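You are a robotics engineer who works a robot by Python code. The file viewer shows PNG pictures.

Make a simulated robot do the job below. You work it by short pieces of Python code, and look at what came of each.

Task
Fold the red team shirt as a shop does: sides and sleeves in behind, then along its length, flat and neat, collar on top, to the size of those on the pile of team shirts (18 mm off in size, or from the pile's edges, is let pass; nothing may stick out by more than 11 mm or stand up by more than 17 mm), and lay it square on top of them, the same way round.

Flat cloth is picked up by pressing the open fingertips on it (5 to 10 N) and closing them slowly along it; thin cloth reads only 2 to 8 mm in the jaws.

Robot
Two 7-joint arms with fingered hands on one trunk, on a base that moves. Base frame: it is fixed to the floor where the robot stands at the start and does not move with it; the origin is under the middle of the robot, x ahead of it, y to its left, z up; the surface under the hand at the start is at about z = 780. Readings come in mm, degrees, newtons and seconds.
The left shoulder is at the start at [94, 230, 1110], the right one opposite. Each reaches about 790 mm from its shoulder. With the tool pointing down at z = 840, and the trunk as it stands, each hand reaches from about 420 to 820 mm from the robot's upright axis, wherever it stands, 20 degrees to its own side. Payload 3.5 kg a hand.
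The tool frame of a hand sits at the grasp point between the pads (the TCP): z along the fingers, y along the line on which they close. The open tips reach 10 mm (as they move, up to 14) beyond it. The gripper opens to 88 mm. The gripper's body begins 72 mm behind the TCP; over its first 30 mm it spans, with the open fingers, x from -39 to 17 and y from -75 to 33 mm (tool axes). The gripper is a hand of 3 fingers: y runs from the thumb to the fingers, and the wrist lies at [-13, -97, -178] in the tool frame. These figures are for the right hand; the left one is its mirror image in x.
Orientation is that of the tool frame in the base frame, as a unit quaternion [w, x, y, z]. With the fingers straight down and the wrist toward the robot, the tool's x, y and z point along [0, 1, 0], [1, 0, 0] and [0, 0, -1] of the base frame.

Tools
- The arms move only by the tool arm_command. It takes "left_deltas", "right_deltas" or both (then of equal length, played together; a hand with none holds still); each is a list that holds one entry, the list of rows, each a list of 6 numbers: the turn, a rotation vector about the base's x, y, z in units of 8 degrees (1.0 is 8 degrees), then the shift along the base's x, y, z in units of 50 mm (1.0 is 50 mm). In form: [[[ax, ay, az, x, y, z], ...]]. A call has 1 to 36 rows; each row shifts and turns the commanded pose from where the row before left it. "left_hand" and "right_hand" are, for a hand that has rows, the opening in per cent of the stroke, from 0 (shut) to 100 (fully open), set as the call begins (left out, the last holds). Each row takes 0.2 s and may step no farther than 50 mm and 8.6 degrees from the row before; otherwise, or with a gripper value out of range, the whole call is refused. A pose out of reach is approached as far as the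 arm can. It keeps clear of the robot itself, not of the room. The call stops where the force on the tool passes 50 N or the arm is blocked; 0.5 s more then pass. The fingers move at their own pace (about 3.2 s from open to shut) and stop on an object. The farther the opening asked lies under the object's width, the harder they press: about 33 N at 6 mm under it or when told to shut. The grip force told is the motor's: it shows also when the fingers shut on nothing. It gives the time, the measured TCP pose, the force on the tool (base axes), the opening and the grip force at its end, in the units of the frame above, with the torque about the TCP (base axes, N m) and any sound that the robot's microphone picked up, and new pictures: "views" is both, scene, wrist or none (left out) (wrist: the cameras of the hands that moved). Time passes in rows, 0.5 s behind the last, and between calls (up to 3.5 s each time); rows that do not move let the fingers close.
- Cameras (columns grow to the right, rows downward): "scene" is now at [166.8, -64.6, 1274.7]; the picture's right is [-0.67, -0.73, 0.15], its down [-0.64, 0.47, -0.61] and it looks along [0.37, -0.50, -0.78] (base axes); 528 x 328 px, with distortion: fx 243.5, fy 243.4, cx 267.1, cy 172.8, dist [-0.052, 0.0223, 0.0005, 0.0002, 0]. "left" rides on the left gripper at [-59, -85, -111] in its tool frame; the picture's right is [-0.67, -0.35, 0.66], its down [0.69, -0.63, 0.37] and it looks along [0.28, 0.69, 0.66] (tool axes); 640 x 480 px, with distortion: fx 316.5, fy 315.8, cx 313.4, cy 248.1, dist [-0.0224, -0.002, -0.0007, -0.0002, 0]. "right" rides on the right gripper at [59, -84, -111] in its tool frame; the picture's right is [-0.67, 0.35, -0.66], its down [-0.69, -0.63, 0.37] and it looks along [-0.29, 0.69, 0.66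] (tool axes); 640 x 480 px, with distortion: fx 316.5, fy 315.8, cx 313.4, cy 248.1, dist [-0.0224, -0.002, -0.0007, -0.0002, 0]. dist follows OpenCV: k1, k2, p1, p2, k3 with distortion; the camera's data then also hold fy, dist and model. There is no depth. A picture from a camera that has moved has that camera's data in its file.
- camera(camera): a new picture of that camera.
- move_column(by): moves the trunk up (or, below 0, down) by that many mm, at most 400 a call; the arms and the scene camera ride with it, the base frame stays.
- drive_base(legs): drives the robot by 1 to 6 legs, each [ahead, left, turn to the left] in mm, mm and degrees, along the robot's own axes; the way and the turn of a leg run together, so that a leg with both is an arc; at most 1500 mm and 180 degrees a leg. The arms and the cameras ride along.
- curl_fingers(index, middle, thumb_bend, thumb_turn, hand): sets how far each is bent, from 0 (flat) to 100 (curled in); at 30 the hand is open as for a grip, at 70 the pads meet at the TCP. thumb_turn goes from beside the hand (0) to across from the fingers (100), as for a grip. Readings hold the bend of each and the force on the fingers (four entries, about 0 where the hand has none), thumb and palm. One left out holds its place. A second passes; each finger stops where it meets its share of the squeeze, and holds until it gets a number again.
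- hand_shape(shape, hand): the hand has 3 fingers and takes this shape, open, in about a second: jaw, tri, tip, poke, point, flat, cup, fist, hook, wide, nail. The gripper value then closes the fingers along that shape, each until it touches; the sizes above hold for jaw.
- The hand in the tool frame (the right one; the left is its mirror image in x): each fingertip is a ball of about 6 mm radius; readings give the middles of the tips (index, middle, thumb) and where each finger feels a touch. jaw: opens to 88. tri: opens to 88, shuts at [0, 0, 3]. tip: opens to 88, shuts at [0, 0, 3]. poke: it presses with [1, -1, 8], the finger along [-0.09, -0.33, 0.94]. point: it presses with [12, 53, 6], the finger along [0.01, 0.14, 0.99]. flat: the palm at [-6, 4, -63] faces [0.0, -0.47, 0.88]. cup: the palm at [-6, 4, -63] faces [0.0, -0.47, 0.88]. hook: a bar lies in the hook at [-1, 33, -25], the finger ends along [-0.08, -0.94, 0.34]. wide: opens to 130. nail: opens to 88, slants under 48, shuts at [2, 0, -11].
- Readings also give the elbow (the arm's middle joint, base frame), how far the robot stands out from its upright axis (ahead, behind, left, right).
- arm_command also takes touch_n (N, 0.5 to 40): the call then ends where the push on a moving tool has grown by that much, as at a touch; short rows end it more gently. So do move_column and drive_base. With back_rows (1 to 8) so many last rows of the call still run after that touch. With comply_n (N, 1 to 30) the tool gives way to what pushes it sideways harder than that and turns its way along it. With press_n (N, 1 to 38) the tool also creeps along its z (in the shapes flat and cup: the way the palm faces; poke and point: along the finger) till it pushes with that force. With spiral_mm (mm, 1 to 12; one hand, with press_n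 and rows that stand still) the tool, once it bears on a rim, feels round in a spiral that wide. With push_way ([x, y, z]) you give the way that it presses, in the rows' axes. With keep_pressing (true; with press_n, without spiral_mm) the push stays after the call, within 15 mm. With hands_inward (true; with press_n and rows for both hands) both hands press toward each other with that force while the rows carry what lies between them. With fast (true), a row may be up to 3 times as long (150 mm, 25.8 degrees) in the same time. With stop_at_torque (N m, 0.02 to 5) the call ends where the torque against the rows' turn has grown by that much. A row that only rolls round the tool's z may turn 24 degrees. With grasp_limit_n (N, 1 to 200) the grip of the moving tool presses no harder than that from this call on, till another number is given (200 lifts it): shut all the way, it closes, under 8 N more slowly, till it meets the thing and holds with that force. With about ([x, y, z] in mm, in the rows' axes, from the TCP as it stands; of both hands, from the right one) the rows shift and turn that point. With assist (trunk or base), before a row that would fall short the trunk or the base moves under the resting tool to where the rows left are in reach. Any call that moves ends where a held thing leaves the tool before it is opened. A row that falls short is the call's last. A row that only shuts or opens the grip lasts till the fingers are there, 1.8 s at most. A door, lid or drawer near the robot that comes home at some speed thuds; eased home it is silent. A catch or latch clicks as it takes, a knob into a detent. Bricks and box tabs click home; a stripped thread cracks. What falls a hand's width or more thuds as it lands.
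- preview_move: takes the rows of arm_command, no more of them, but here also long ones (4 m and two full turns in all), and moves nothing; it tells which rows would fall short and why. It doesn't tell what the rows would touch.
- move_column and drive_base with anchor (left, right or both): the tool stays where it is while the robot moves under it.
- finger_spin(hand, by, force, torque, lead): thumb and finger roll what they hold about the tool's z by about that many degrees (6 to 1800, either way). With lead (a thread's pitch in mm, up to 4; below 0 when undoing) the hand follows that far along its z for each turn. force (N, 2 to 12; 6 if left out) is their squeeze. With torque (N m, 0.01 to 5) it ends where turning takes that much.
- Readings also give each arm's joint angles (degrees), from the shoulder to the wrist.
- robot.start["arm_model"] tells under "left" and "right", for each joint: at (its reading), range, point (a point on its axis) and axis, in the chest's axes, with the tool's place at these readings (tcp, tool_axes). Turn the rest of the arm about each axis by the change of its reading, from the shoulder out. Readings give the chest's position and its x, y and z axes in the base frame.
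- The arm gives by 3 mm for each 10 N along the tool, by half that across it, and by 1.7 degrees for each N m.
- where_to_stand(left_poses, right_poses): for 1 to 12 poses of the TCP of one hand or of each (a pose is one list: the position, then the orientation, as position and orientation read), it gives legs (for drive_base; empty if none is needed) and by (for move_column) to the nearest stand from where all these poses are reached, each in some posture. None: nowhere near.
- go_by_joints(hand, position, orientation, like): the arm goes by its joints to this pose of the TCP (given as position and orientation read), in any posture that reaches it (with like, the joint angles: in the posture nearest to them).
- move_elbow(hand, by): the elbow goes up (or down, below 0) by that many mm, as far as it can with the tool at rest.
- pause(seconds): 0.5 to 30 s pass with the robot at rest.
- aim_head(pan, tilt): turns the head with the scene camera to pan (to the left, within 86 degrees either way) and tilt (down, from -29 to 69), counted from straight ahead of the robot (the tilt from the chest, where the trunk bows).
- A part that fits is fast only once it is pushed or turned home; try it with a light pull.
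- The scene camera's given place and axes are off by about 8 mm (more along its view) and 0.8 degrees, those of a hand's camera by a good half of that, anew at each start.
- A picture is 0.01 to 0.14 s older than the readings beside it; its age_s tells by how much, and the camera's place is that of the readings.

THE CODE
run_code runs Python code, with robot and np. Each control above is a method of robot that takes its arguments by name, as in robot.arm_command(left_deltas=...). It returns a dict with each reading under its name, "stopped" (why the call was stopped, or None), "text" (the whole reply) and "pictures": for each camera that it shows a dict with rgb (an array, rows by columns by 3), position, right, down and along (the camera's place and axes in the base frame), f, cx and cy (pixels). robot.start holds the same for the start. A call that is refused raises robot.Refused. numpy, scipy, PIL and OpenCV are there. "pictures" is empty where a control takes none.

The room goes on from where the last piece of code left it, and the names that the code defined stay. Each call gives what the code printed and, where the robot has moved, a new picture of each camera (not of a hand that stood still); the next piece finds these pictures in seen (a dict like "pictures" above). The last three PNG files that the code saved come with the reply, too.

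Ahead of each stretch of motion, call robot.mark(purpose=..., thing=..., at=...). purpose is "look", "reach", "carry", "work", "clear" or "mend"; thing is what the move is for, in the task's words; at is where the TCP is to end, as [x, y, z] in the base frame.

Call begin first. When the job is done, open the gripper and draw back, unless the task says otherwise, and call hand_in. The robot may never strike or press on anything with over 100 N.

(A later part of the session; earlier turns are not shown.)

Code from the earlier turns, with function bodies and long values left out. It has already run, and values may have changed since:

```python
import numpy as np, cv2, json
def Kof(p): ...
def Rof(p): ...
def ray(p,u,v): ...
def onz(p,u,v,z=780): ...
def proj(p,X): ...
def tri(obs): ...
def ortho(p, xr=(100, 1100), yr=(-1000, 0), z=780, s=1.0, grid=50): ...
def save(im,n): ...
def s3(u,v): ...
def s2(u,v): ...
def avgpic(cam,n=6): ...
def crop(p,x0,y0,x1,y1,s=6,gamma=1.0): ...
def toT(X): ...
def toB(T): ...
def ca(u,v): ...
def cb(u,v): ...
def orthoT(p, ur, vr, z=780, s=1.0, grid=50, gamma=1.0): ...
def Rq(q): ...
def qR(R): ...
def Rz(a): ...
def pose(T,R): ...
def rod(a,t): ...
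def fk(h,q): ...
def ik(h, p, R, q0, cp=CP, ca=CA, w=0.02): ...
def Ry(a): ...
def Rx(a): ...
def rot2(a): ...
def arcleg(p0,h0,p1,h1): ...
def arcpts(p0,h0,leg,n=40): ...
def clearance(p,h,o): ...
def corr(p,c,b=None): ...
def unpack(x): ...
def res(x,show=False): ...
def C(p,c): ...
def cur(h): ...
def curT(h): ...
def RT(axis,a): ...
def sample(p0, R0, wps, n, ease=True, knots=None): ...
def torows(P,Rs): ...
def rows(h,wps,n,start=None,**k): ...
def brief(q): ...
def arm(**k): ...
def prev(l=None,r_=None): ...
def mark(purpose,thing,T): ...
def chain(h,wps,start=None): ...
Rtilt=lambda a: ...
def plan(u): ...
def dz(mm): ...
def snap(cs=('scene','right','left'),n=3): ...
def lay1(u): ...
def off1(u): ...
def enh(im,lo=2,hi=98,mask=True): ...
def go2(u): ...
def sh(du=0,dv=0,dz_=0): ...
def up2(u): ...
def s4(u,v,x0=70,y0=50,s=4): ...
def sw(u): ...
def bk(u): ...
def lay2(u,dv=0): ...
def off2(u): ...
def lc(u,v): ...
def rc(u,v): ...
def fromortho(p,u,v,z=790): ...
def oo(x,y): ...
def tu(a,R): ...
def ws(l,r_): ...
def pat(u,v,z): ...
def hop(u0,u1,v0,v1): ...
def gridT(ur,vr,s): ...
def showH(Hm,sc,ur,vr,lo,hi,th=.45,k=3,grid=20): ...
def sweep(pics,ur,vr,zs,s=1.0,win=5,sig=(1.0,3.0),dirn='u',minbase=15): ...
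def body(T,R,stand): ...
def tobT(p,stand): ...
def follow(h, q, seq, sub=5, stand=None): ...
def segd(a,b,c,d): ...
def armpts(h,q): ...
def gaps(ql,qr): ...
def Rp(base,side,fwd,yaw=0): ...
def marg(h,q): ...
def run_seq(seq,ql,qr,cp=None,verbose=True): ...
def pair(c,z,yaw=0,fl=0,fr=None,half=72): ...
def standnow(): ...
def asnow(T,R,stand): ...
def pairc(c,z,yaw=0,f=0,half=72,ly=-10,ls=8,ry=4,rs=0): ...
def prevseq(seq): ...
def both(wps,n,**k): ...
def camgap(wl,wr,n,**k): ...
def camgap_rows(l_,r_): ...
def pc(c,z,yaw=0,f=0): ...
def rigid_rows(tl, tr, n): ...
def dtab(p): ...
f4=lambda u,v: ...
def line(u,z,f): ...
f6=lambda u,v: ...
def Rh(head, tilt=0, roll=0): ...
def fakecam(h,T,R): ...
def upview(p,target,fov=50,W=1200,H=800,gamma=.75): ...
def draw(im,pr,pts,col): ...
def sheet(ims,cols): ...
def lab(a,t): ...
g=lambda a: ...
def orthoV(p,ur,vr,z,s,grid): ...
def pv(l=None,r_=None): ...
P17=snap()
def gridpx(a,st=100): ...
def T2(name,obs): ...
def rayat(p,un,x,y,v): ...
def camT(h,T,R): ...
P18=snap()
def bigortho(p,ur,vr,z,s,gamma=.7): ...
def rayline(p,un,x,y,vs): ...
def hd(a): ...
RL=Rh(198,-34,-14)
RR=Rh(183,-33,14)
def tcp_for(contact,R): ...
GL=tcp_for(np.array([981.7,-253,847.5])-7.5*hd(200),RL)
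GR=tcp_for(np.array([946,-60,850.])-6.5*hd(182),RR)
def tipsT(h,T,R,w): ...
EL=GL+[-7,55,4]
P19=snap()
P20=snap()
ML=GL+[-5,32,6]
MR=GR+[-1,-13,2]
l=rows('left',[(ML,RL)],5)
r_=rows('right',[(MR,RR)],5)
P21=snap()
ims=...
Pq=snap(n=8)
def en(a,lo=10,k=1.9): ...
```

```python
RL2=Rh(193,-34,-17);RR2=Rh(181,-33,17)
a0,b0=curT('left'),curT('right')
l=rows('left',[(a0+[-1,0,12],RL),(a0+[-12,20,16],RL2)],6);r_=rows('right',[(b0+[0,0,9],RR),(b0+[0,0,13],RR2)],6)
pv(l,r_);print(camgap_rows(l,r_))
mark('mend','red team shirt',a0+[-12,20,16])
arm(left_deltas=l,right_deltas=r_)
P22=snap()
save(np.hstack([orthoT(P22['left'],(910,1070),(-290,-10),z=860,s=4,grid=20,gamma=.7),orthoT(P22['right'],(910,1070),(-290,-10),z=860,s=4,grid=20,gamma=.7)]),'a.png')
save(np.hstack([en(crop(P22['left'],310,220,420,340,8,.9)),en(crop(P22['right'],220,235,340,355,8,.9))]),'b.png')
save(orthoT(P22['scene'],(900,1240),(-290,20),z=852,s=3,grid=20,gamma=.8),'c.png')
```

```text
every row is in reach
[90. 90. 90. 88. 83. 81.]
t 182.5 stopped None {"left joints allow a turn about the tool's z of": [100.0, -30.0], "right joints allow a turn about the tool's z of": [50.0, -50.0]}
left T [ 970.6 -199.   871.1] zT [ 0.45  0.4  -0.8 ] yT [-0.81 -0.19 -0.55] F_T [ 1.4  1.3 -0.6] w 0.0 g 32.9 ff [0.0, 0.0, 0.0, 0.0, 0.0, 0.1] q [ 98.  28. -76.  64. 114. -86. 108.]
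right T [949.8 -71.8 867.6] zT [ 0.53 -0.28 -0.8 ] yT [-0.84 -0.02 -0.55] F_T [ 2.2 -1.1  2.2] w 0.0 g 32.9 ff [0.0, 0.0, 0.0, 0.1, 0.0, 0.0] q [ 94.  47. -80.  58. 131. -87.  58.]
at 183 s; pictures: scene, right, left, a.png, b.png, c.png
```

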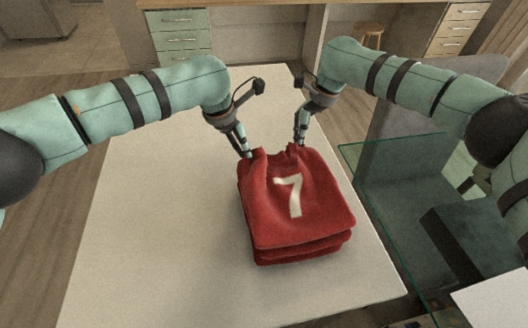

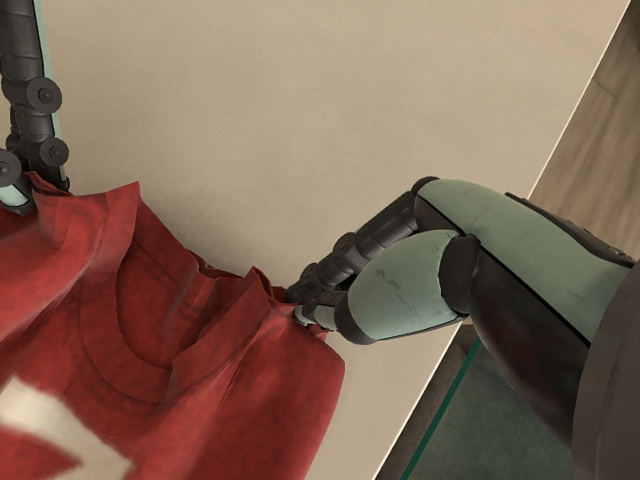

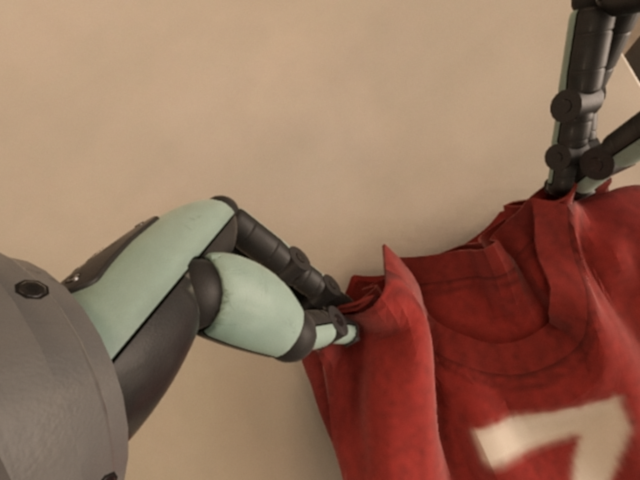

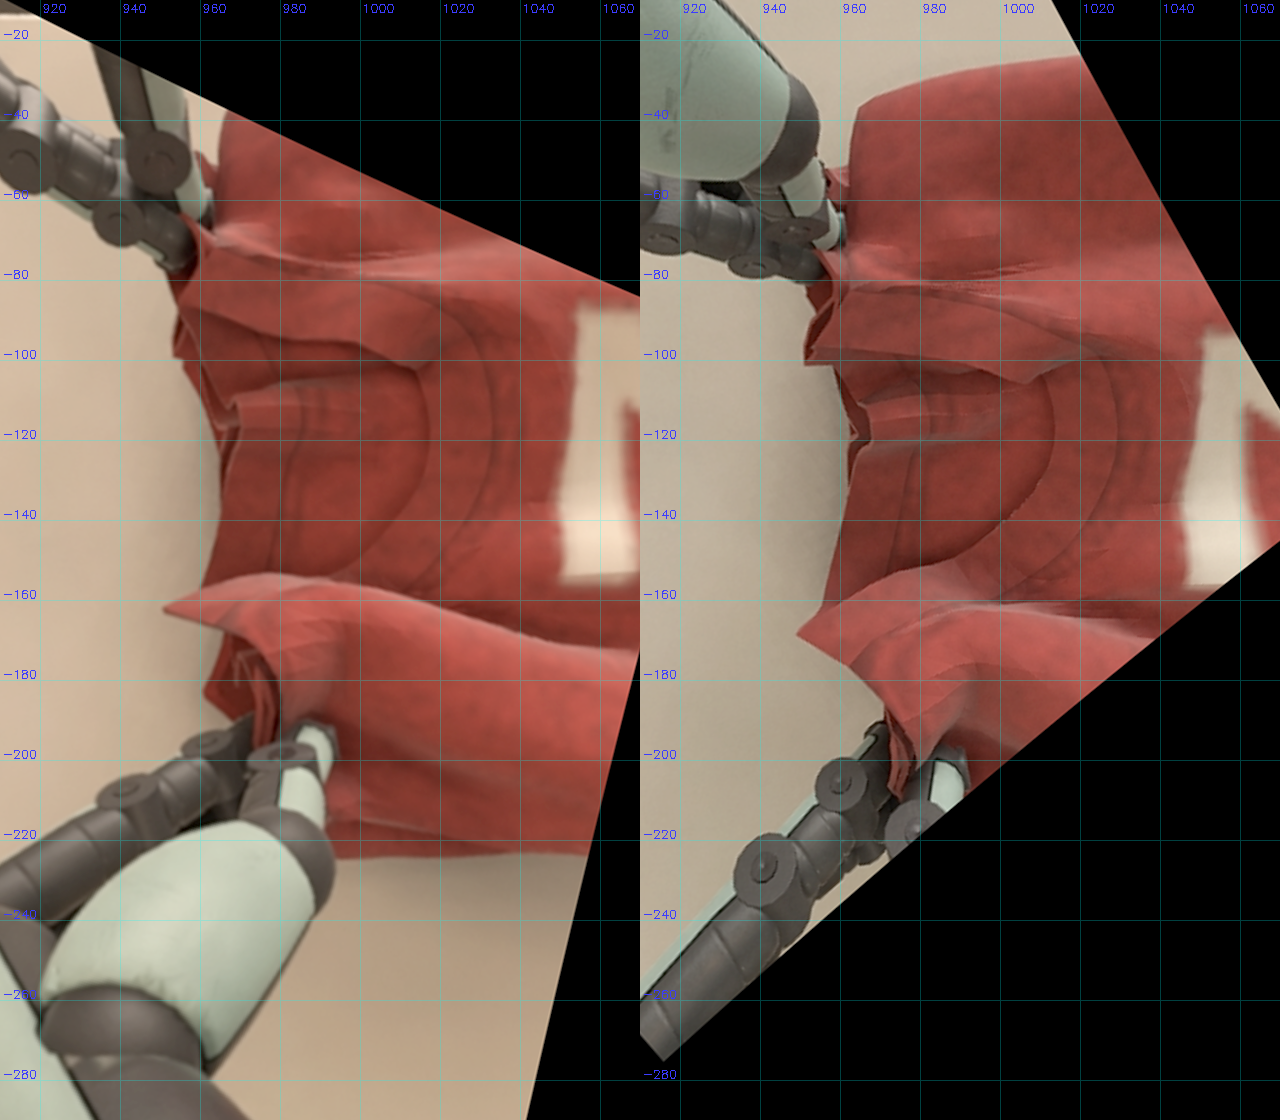

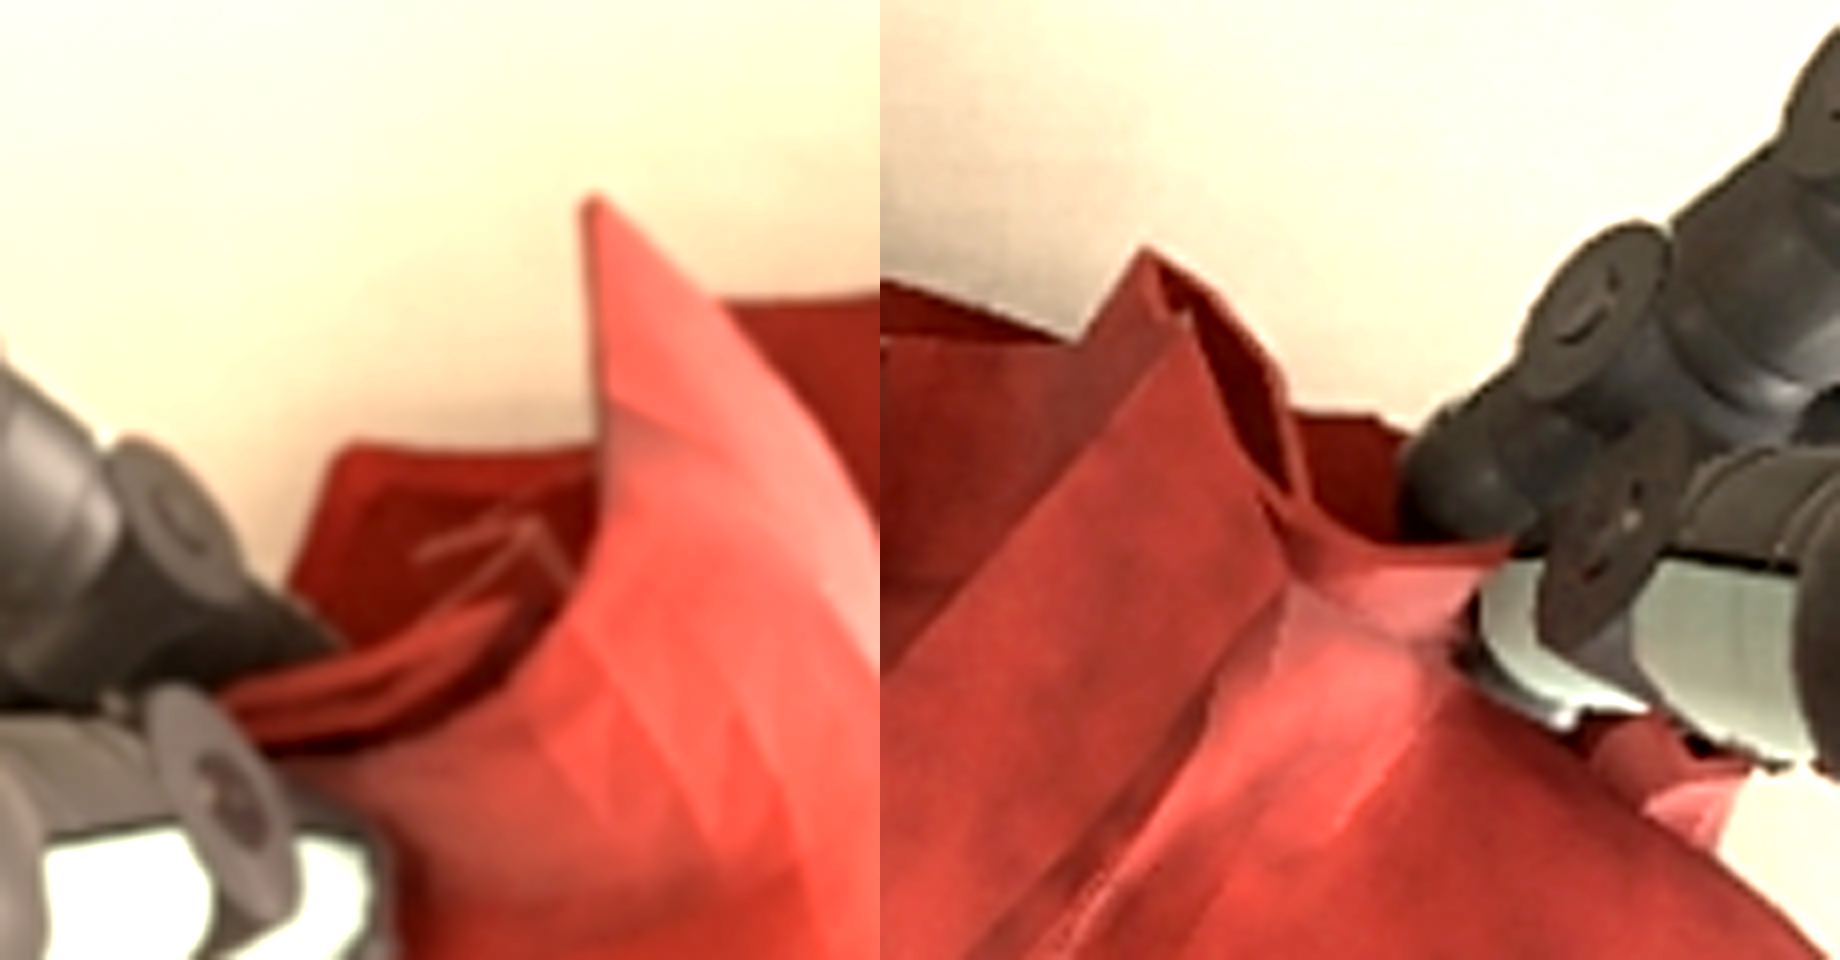

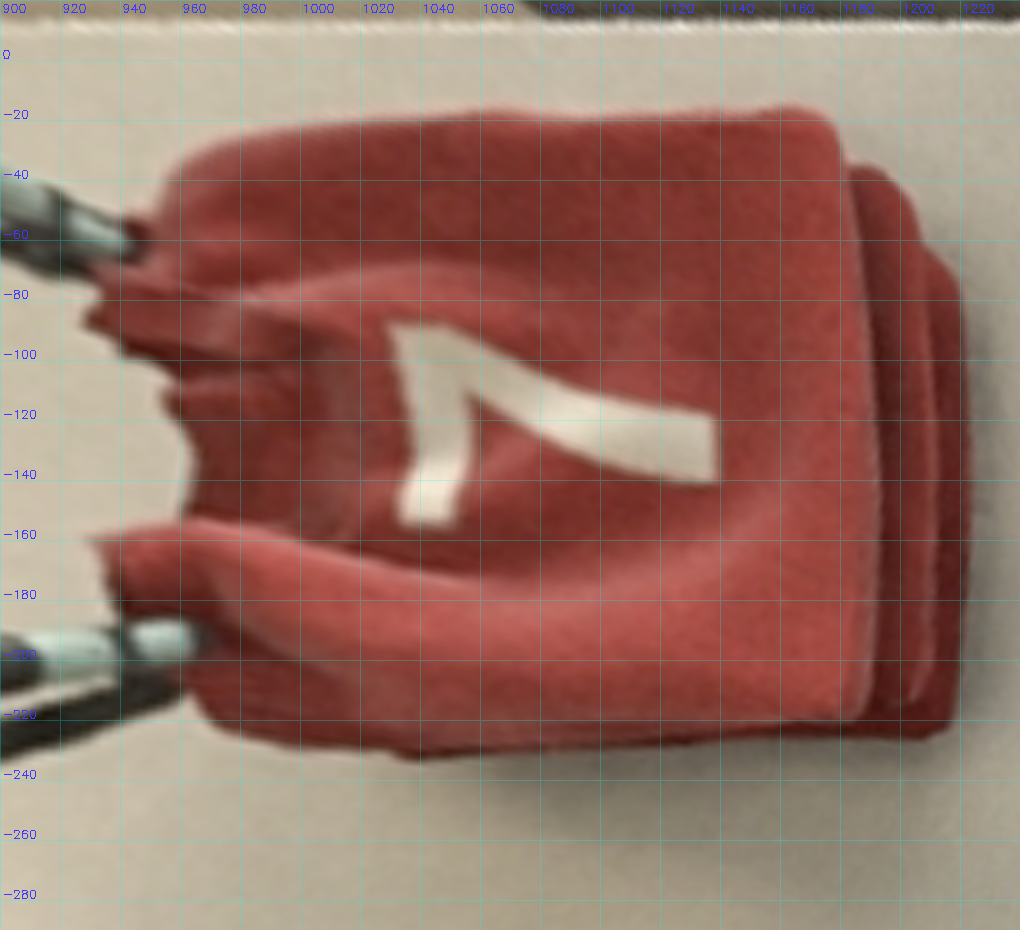

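```python
RL3=Rh(190,-34,-19);RR3=Rh(181,-33,19)
a1=np.array([969,-186,866.]);b1=np.array([949,-74,863.])
l=rows('left',[(a1,RL3)],3);r_=rows('right',[(b1,RR3)],3);print(camgap_rows(l,r_))
arm(left_deltas=l,right_deltas=r_)
P23=snap()
save(np.hstack([orthoT(P23['left'],(910,1070),(-290,-10),z=850,s=4,grid=20,gamma=.7),orthoT(P23['right'],(910,1070),(-290,-10),z=850,s=4,grid=20,gamma=.7)]),'b.png')
mark('clear','red team shirt',a1+[-22,-14,22])
l=[[0]*6]*3+rows('left',[(a1+[-14,-3,9],RL3),(a1+[-24,-16,26],Rh(187,-30,-16))],5);r_=[[0]*6]*3+rows('right',[(b1+[-12,2,9],RR3),(b1+[-16,12,28],Rh(181,-28,16))],5)
pv(l,r_)
arm(left_deltas=l,right_deltas=r_,left_hand=20,right_hand=20)
P24=snap()
save(np.hstack([orthoT(P24['left'],(910,1070),(-290,-10),z=855,s=4,grid=20,gamma=.7),orthoT(P24['right'],(910,1070),(-290,-10),z=855,s=4,grid=20,gamma=.7)]),'a.png')
save(orthoT(P24['scene'],(900,1240),(-290,20),z=852,s=3,grid=20,gamma=.8),'c.png')
```

```text
[78. 76. 74.]
t 183.5 stopped None {"left joints allow a turn about the tool's z of": [90.0, -30.0], "right joints allow a turn about the tool's z of": [50.0, -50.0]}
left T [ 968.8 -185.9  865.9] zT [ 0.46  0.41 -0.78] yT [-0.82 -0.14 -0.56] F_T [1.2 0.8 0.4] w 0.0 g 33.1 ff [0.0, 0.1, 0.1, 0.0, 0.1, 0.0] q [ 97.  26. -74.  61. 113. -84. 104.]
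right T [949.1 -73.5 862.6] zT [ 0.52 -0.31 -0.79] yT [-0.84 -0.01 -0.55] F_T [2.3 0.4 2.5] w 0.0 g 33.0 ff [0.1, 0.1, 0.0, 0.1, 0.1, 0.1] q [ 93.  47. -79.  58. 131. -85.  58.]
    every row is in reach
t 187.0 stopped None {"left joints allow a turn about the tool's z of": [80.0, -30.0], "right joints allow a turn about the tool's z of": [60.0, -50.0]}
left T [ 944.8 -202.2  891.5] zT [ 0.45  0.34 -0.83] yT [-0.86 -0.1  -0.5 ] F_T [ 1.1  2.8 -0.9] w 17.1 g 0.2 ff [0.0, 0.0, 0.2, 0.1, 0.0, 0.1] q [ 99.  25. -73.  55. 114. -88.  96.]
right T [932.8 -64.2 891.7] zT [ 0.46 -0.27 -0.85] yT [-0.88 -0.02 -0.47] F_T [2.2 0.3 2.8] w 17.6 g 0.1 ff [0.0, 0.1, 0.1, 0.1, 0.1, 0.0] q [ 96.  48. -78.  58. 128. -85.  56.]
at 187 s; pictures: scene, right, left, b.png, a.png, c.png
```

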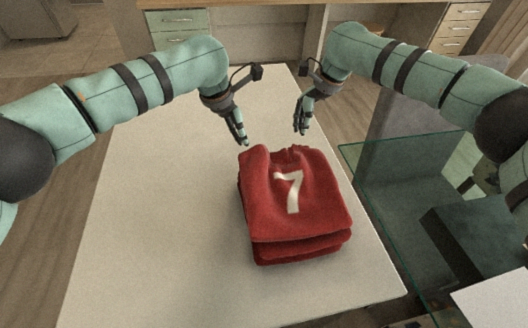

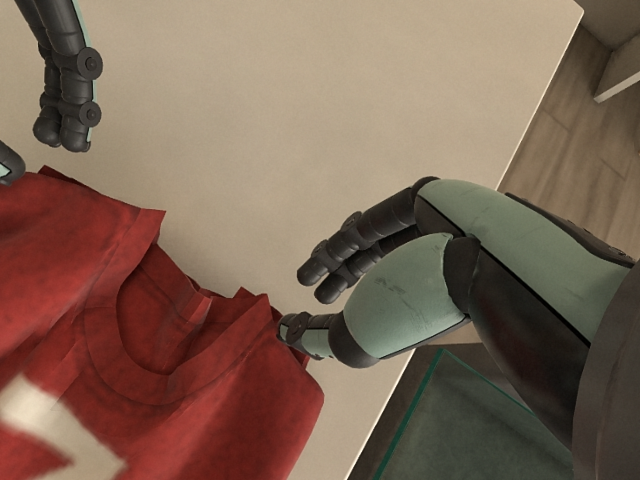

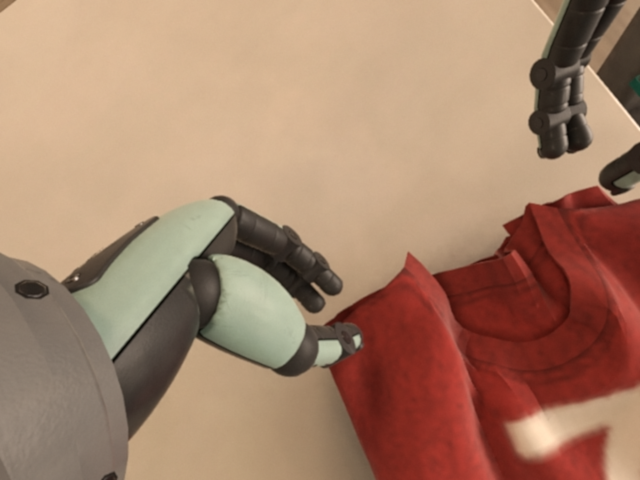

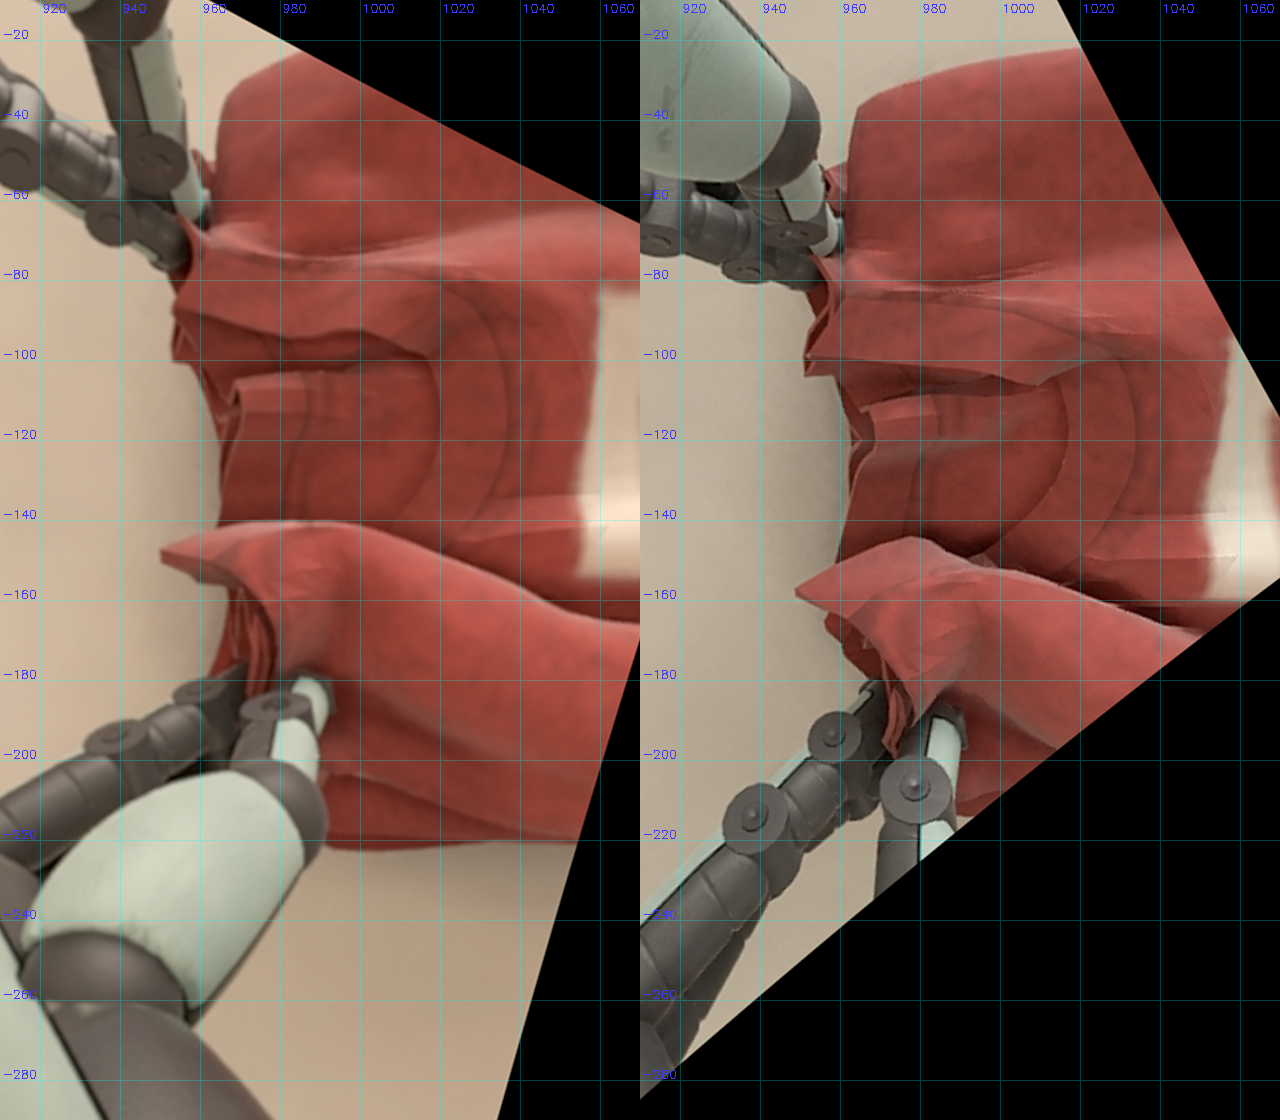

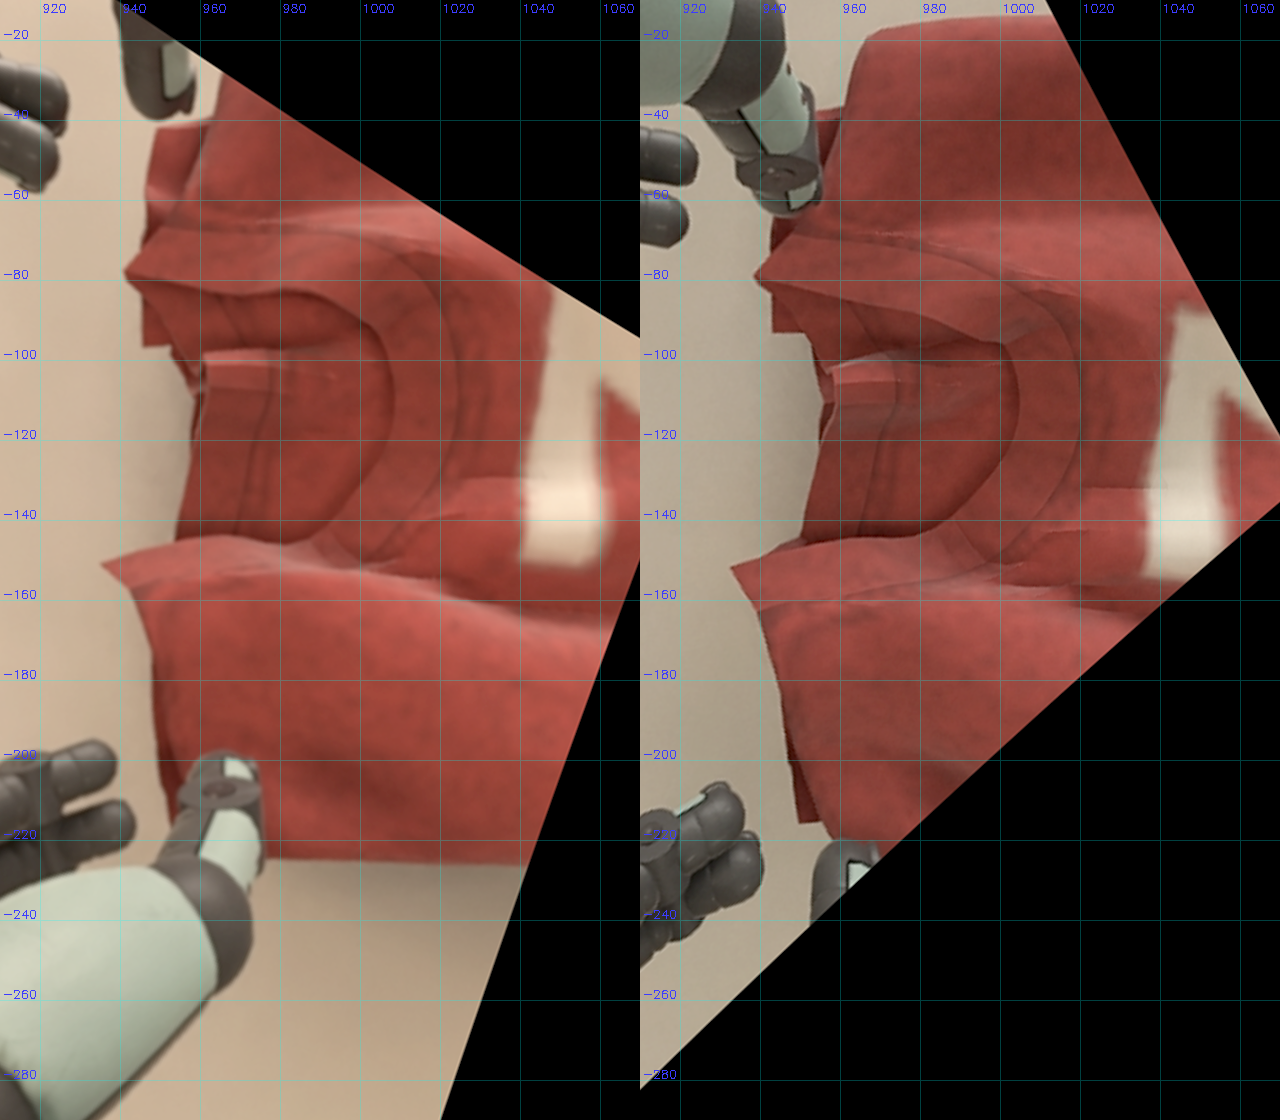

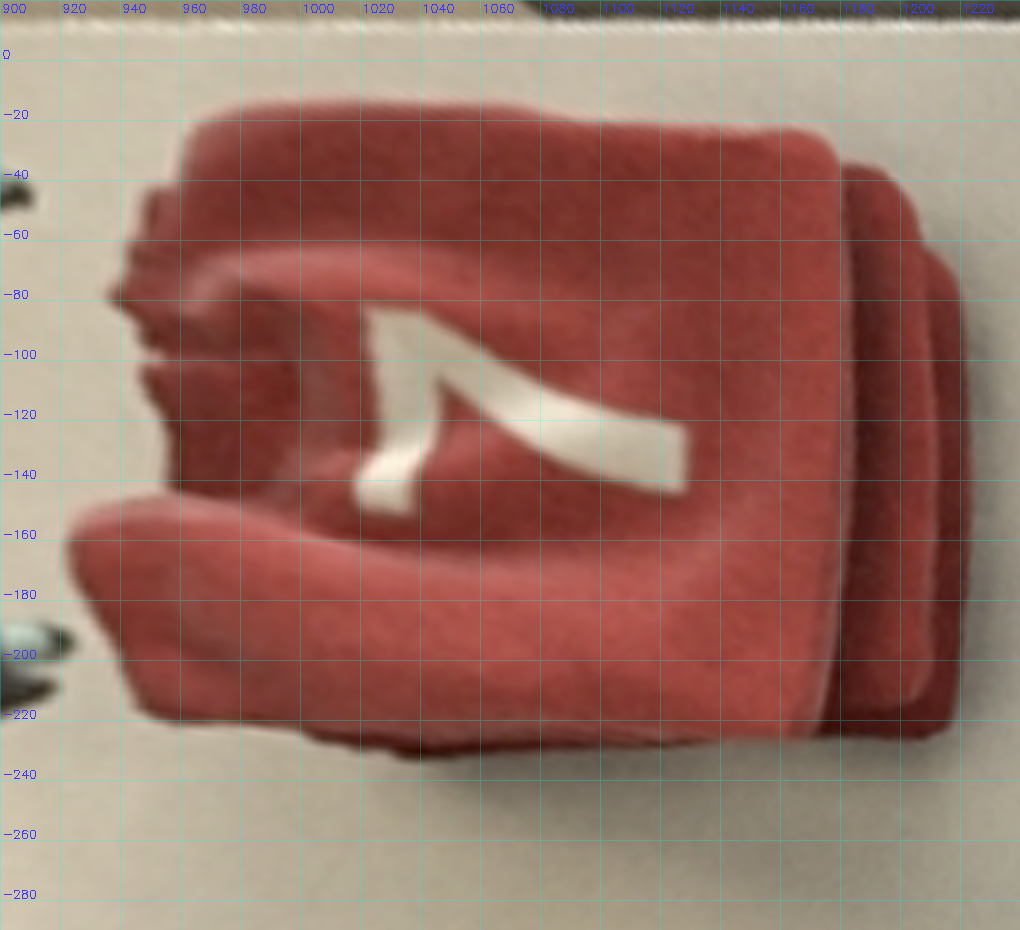

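```python
a=bigortho(P24['left'],(920,990),(-230,-130),860,9,.6);b=bigortho(P24['right'],(920,990),(-230,-130),860,9,.7)
save(np.hstack([a,b]),'a.png')
ur,vr=(925,1050),(-230,-20)
Hm,sc,UU,VV=sweep([P24['left'],P24['right']],ur,vr,np.arange(836,896,1.),s=2,win=3,sig=(.6,2.5),dirn='uv')
save(showH(Hm,sc,ur,vr,837,892,th=.3,k=2,grid=10),'b.png')
for c in P24: print(c, toT(P24[c]['position']).round(0))
```

```text
scene [1357. -249. 1273.]
right [ 954.  -88. 1039.]
left [ 954. -177. 1051.]
at 187 s; pictures: a.png, b.png
```

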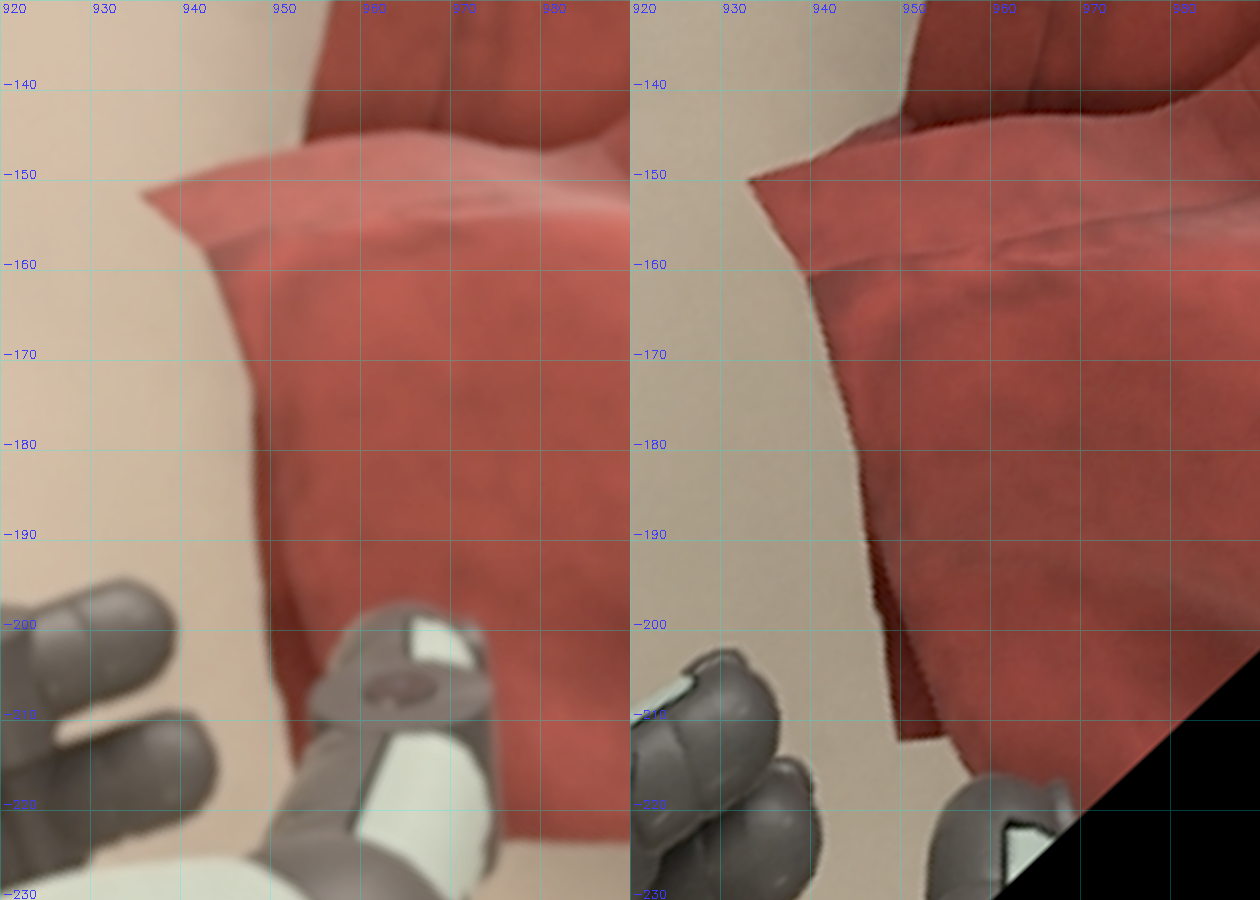

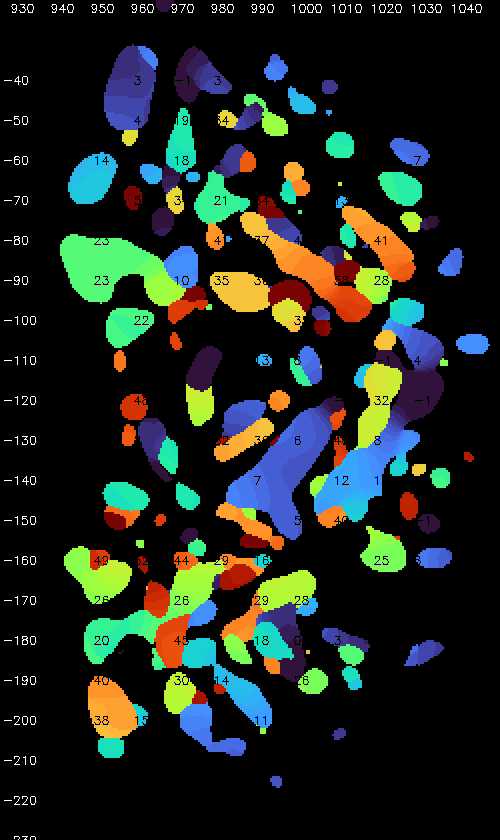

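```python
RL=Rh(182,-30,-8);RR=Rh(181,-28,24)
GL=tcp_for((946,-153.5,861.5),RL);print(GL,tipsT('left',GL,RL,22),tipsT('left',GL,RL,1),sep='\n')
PL=GL+[-7,0,0]
l=rows('left',[(PL+[-3,-12,20],RL),(PL,RL),(GL,RL)],8);r_=rows('right',[((935,-38,902),RR)],5)+[[0]*6]*3
pv(l,r_);print(camgap_rows(l,r_))
mark('mend','red team shirt',GL)
arm(left_deltas=l,right_deltas=r_,left_hand=26,right_hand=30)
Pa=snap()
arm(left_deltas=[[0]*6]*4,left_hand=0)
P25=snap()
save(np.hstack([en(crop(Pa['left'],280,240,420,380,6,.9)),en(crop(P25['left'],280,240,420,380,6,.9))]),'a.png')
save(np.hstack([en(crop(Pa['right'],0,60,240,300,3,.9)),en(crop(P25['right'],0,60,240,300,3,.9))]),'b.png')
```

```text
[ 944.53007398 -153.96910475  864.07279191]
[[931.3, -148.9, 852.7], [932.6, -162.8, 851.3], [961.1, -153.1, 871.4]]
[[940.3, -148.6, 858.0], [941.7, -162.5, 856.6], [952.0, -153.4, 866.1]]
    left hand would fall short: row 5, 6 (row 5: the arm is stretched; short by 5.0 mm and 1.0 degrees; the last pose is in reach with the trunk moved by -150.0 mm; with assist the robot looks for a place
[87. 89. 87. 86. 79. 77. 77. 78.]
t 188.5 stopped None {'left hand out of reach, approached as far as the arm can': 'row 5 (row 5: the arm is stretched; short by 5.0 mm and 1.0 degrees)', "left joints allow a turn about the tool's z of": [0.0, 0.0], "right joints allow a turn about the tool's z of": [60.0, -50.0]}
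left T [ 933.8 -168.6  885.4] zT [ 0.49  0.18 -0.85] yT [-0.86 -0.04 -0.5 ] F_T [-0.6  1.3  0.4] w 21.8 g 0.1 ff [0.0, 0.1, 0.1, 0.0, 0.1, 0.0] q [107.  -0. -69.   8. 116. -94.  70.]
right T [935.  -37.1 901.8] zT [ 0.44 -0.4  -0.81] yT [-0.88 -0.01 -0.47] F_T [ 1.5 -1.2  2.9] w 26.0 g 0.1 ff [0.0, 0.0, 0.0, 0.0, 0.0, 0.1] q [ 94.  54. -77.  59. 134. -82.  54.]
t 190.7 stopped None {'left_mean force': [-0.51, 1.28, 0.35], 'right_mean force': [1.11, -1.74, 3.35], "left joints allow a turn about the tool's z of": [0.0, 0.0]}
left T [ 933.5 -168.8  885.4] zT [ 0.49  0.18 -0.86] yT [-0.86 -0.04 -0.5 ] F_T [-0.9  1.   0.3] w 0.0 g 3.1 ff [0.1, 0.0, 0.0, 0.0, 0.0, 0.0] q [107.  -0. -69.   8. 116. -94.  70.]
right T [935.  -37.3 901.9] zT [ 0.44 -0.4  -0.81] yT [-0.88 -0.01 -0.47] F_T [ 1.5 -1.4  3.3] w 26.0 g 0.0 ff [0.1, 0.0, 0.1, 0.0, 0.0, 0.0] q [ 94.  54. -77.  59. 134. -82.  54.]
at 191 s; pictures: scene, right, left, a.png, b.png
```

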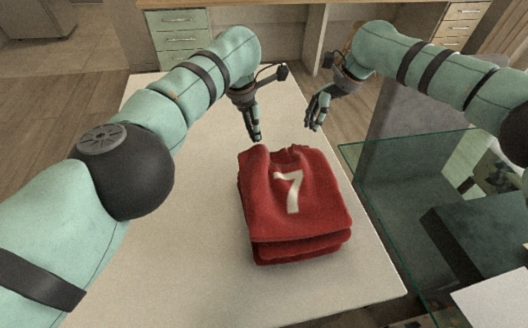

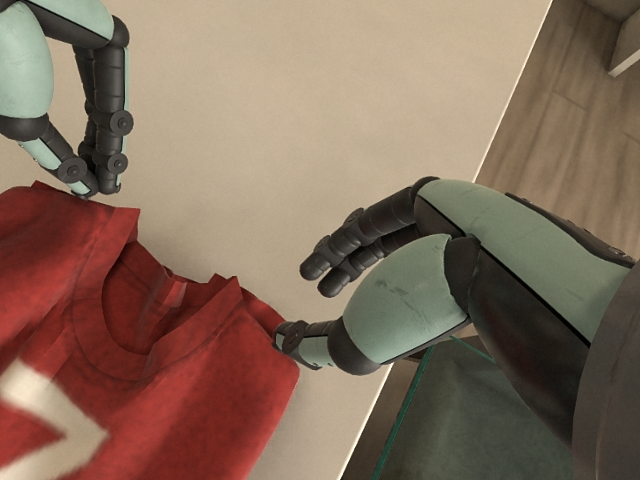

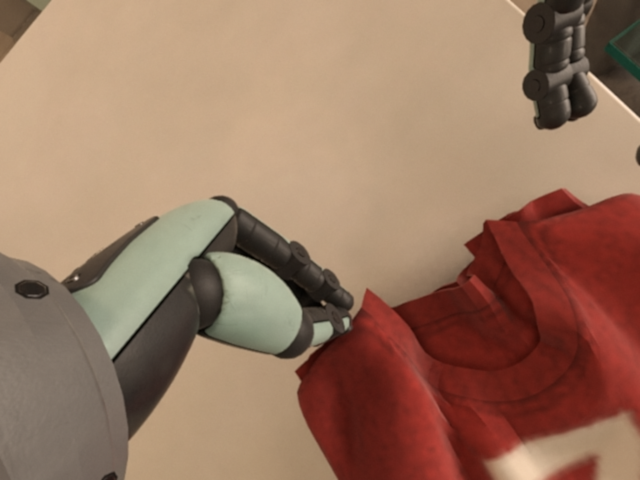

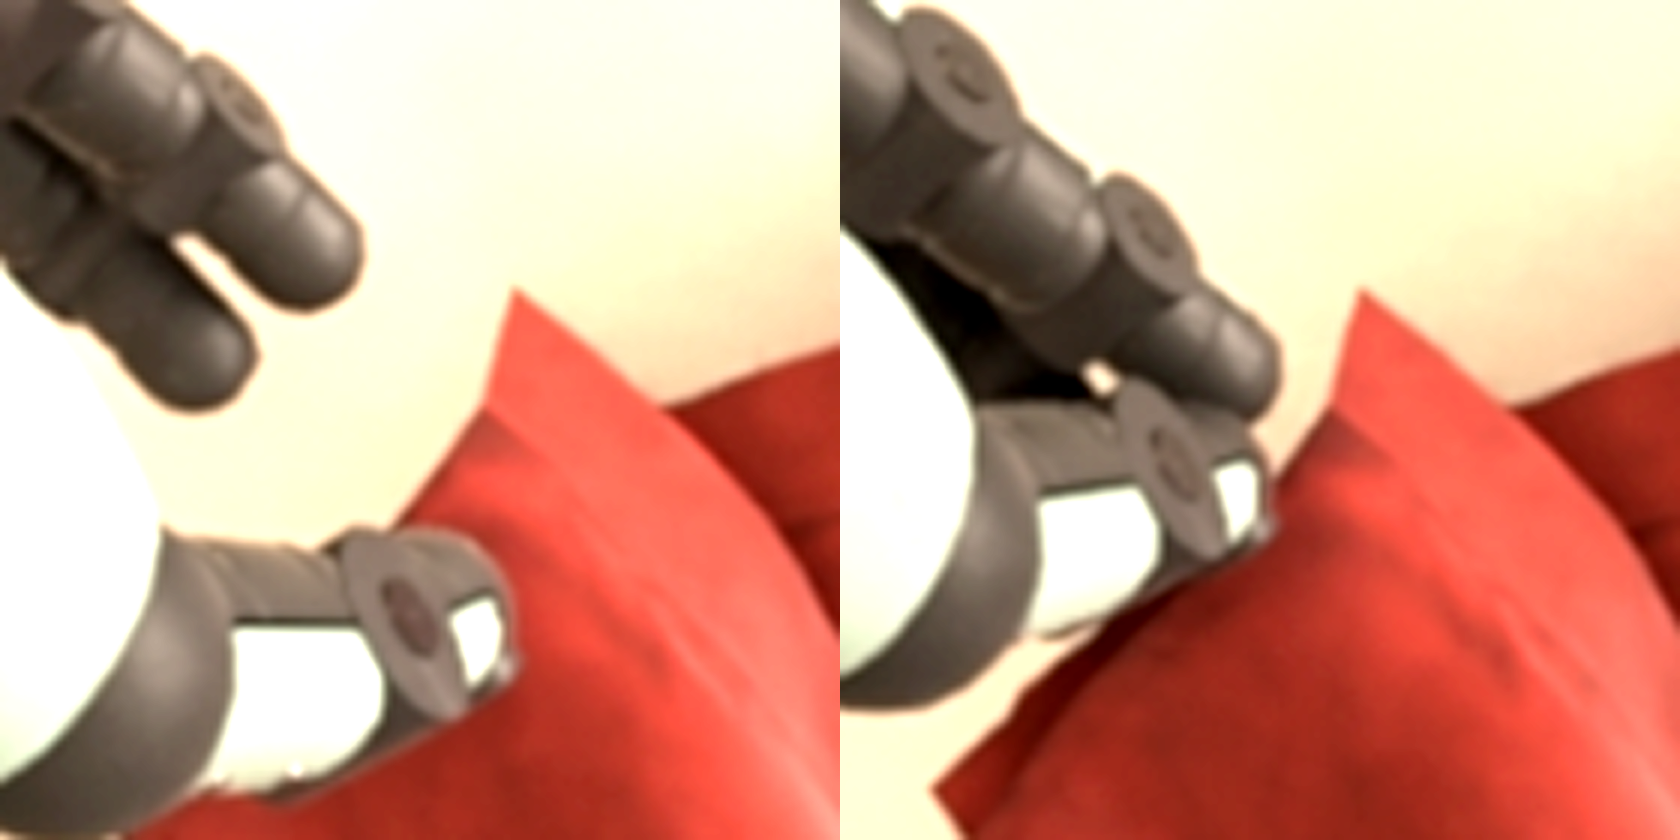

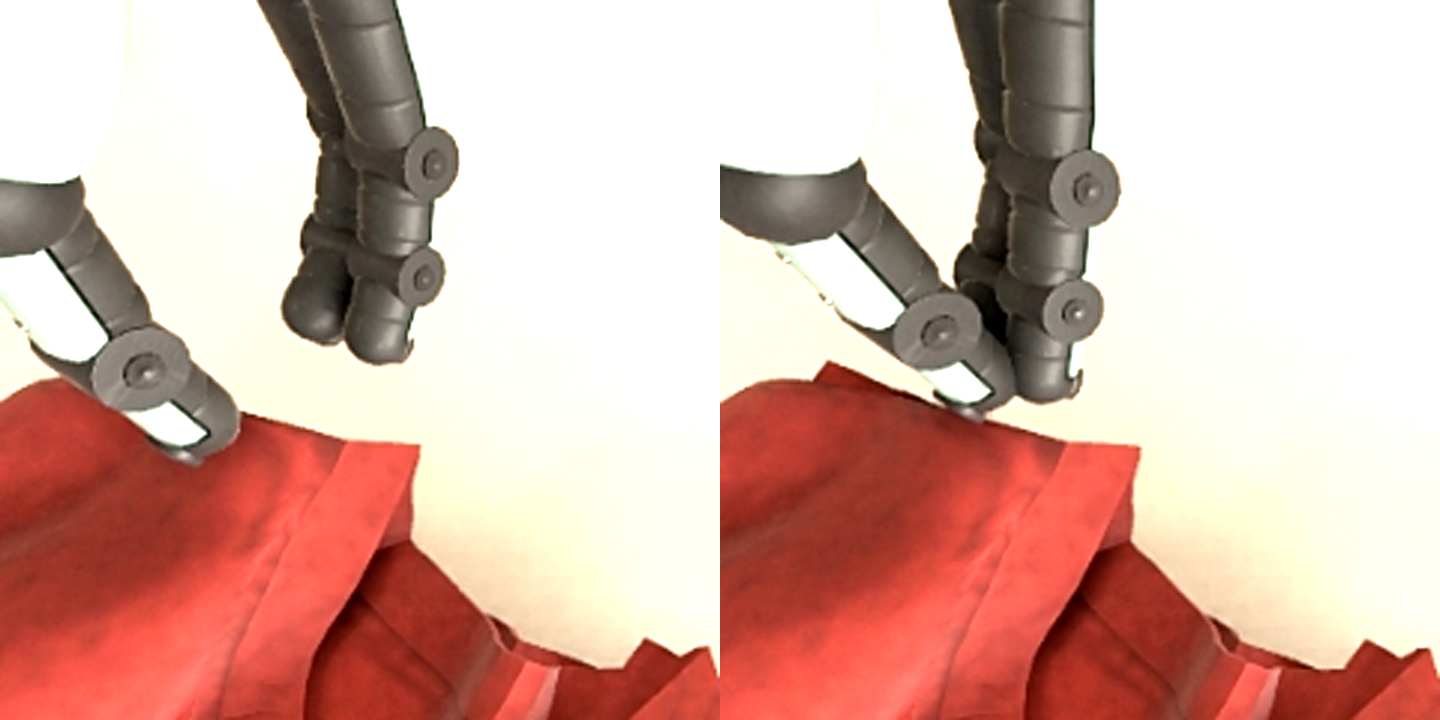

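```python
def ok(l=None,r_=None):
    k={}
    if l is not None:k['left_deltas']=[l]
    if r_ is not None:k['right_deltas']=[r_]
    t=robot.preview_move(**k)['text'];good='every row is in reach' in t
    if not good: print('NOT OK',' | '.join(x[:260] for x in t.split('\n') if 'fingertips' not in x))
    return good
def go(l=None,r_=None,**k):
    assert ok(l,r_)
    if l is not None and r_ is not None:
        g_=camgap_rows(l,r_);assert g_.min()>=55,g_
    if l is not None:k['left_deltas']=l
    if r_ is not None:k['right_deltas']=r_
    q=arm(**k);assert q['stopped'] is None and not any('out of reach' in x for x in q),'stopped';return q
RL=Rh(181,-21,-10)
GL=tcp_for((946,-153.5,861.),RL);print(GL,tipsT('left',GL,RL,22),tipsT('left',GL,RL,1),sep='\n')
PL=GL+[-6,0,0]
l=rows('left',[(PL+[-1,-4,19],RL),(PL,RL),(GL,RL)],8)
go(l,left_hand=26)
Pa=snap()
save(np.hstack([en(crop(Pa['left'],280,240,420,380,6,.9)),en(crop(Pa['right'],40,130,180,270,6,.9))]),'a.png')
```

```text
[ 944.95048239 -154.03934329  863.75819173]
[[930.1, -148.7, 854.8], [931.1, -162.5, 852.8], [962.5, -153.4, 868.4]]
[[939.9, -148.5, 858.6], [940.9, -162.3, 856.6], [952.7, -153.6, 864.6]]
t 192.7 stopped None {"left joints allow a turn about the tool's z of": [70.0, -20.0]}
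left T [ 947.6 -155.7  863.8] zT [ 0.35  0.18 -0.92] yT [-0.94 -0.01 -0.35] F_T [-1.4  1.1 -0.4] w 22.7 g 0.0 ff [0.0, 0.0, 0.1, 0.1, 0.0, 0.0] q [102.  16. -79.  49. 106. -82.  90.]
right T [935.  -37.3 901.9] zT [ 0.44 -0.4  -0.81] yT [-0.88 -0.01 -0.47] F_T [ 2.1 -1.4  2.8] w 26.0 g 0.0 ff [0.1, 0.0, 0.0, 0.1, 0.0, 0.0] q [ 94.  54. -77.  59. 134. -82.  54.]
at 193 s; pictures: scene, left, a.png
```

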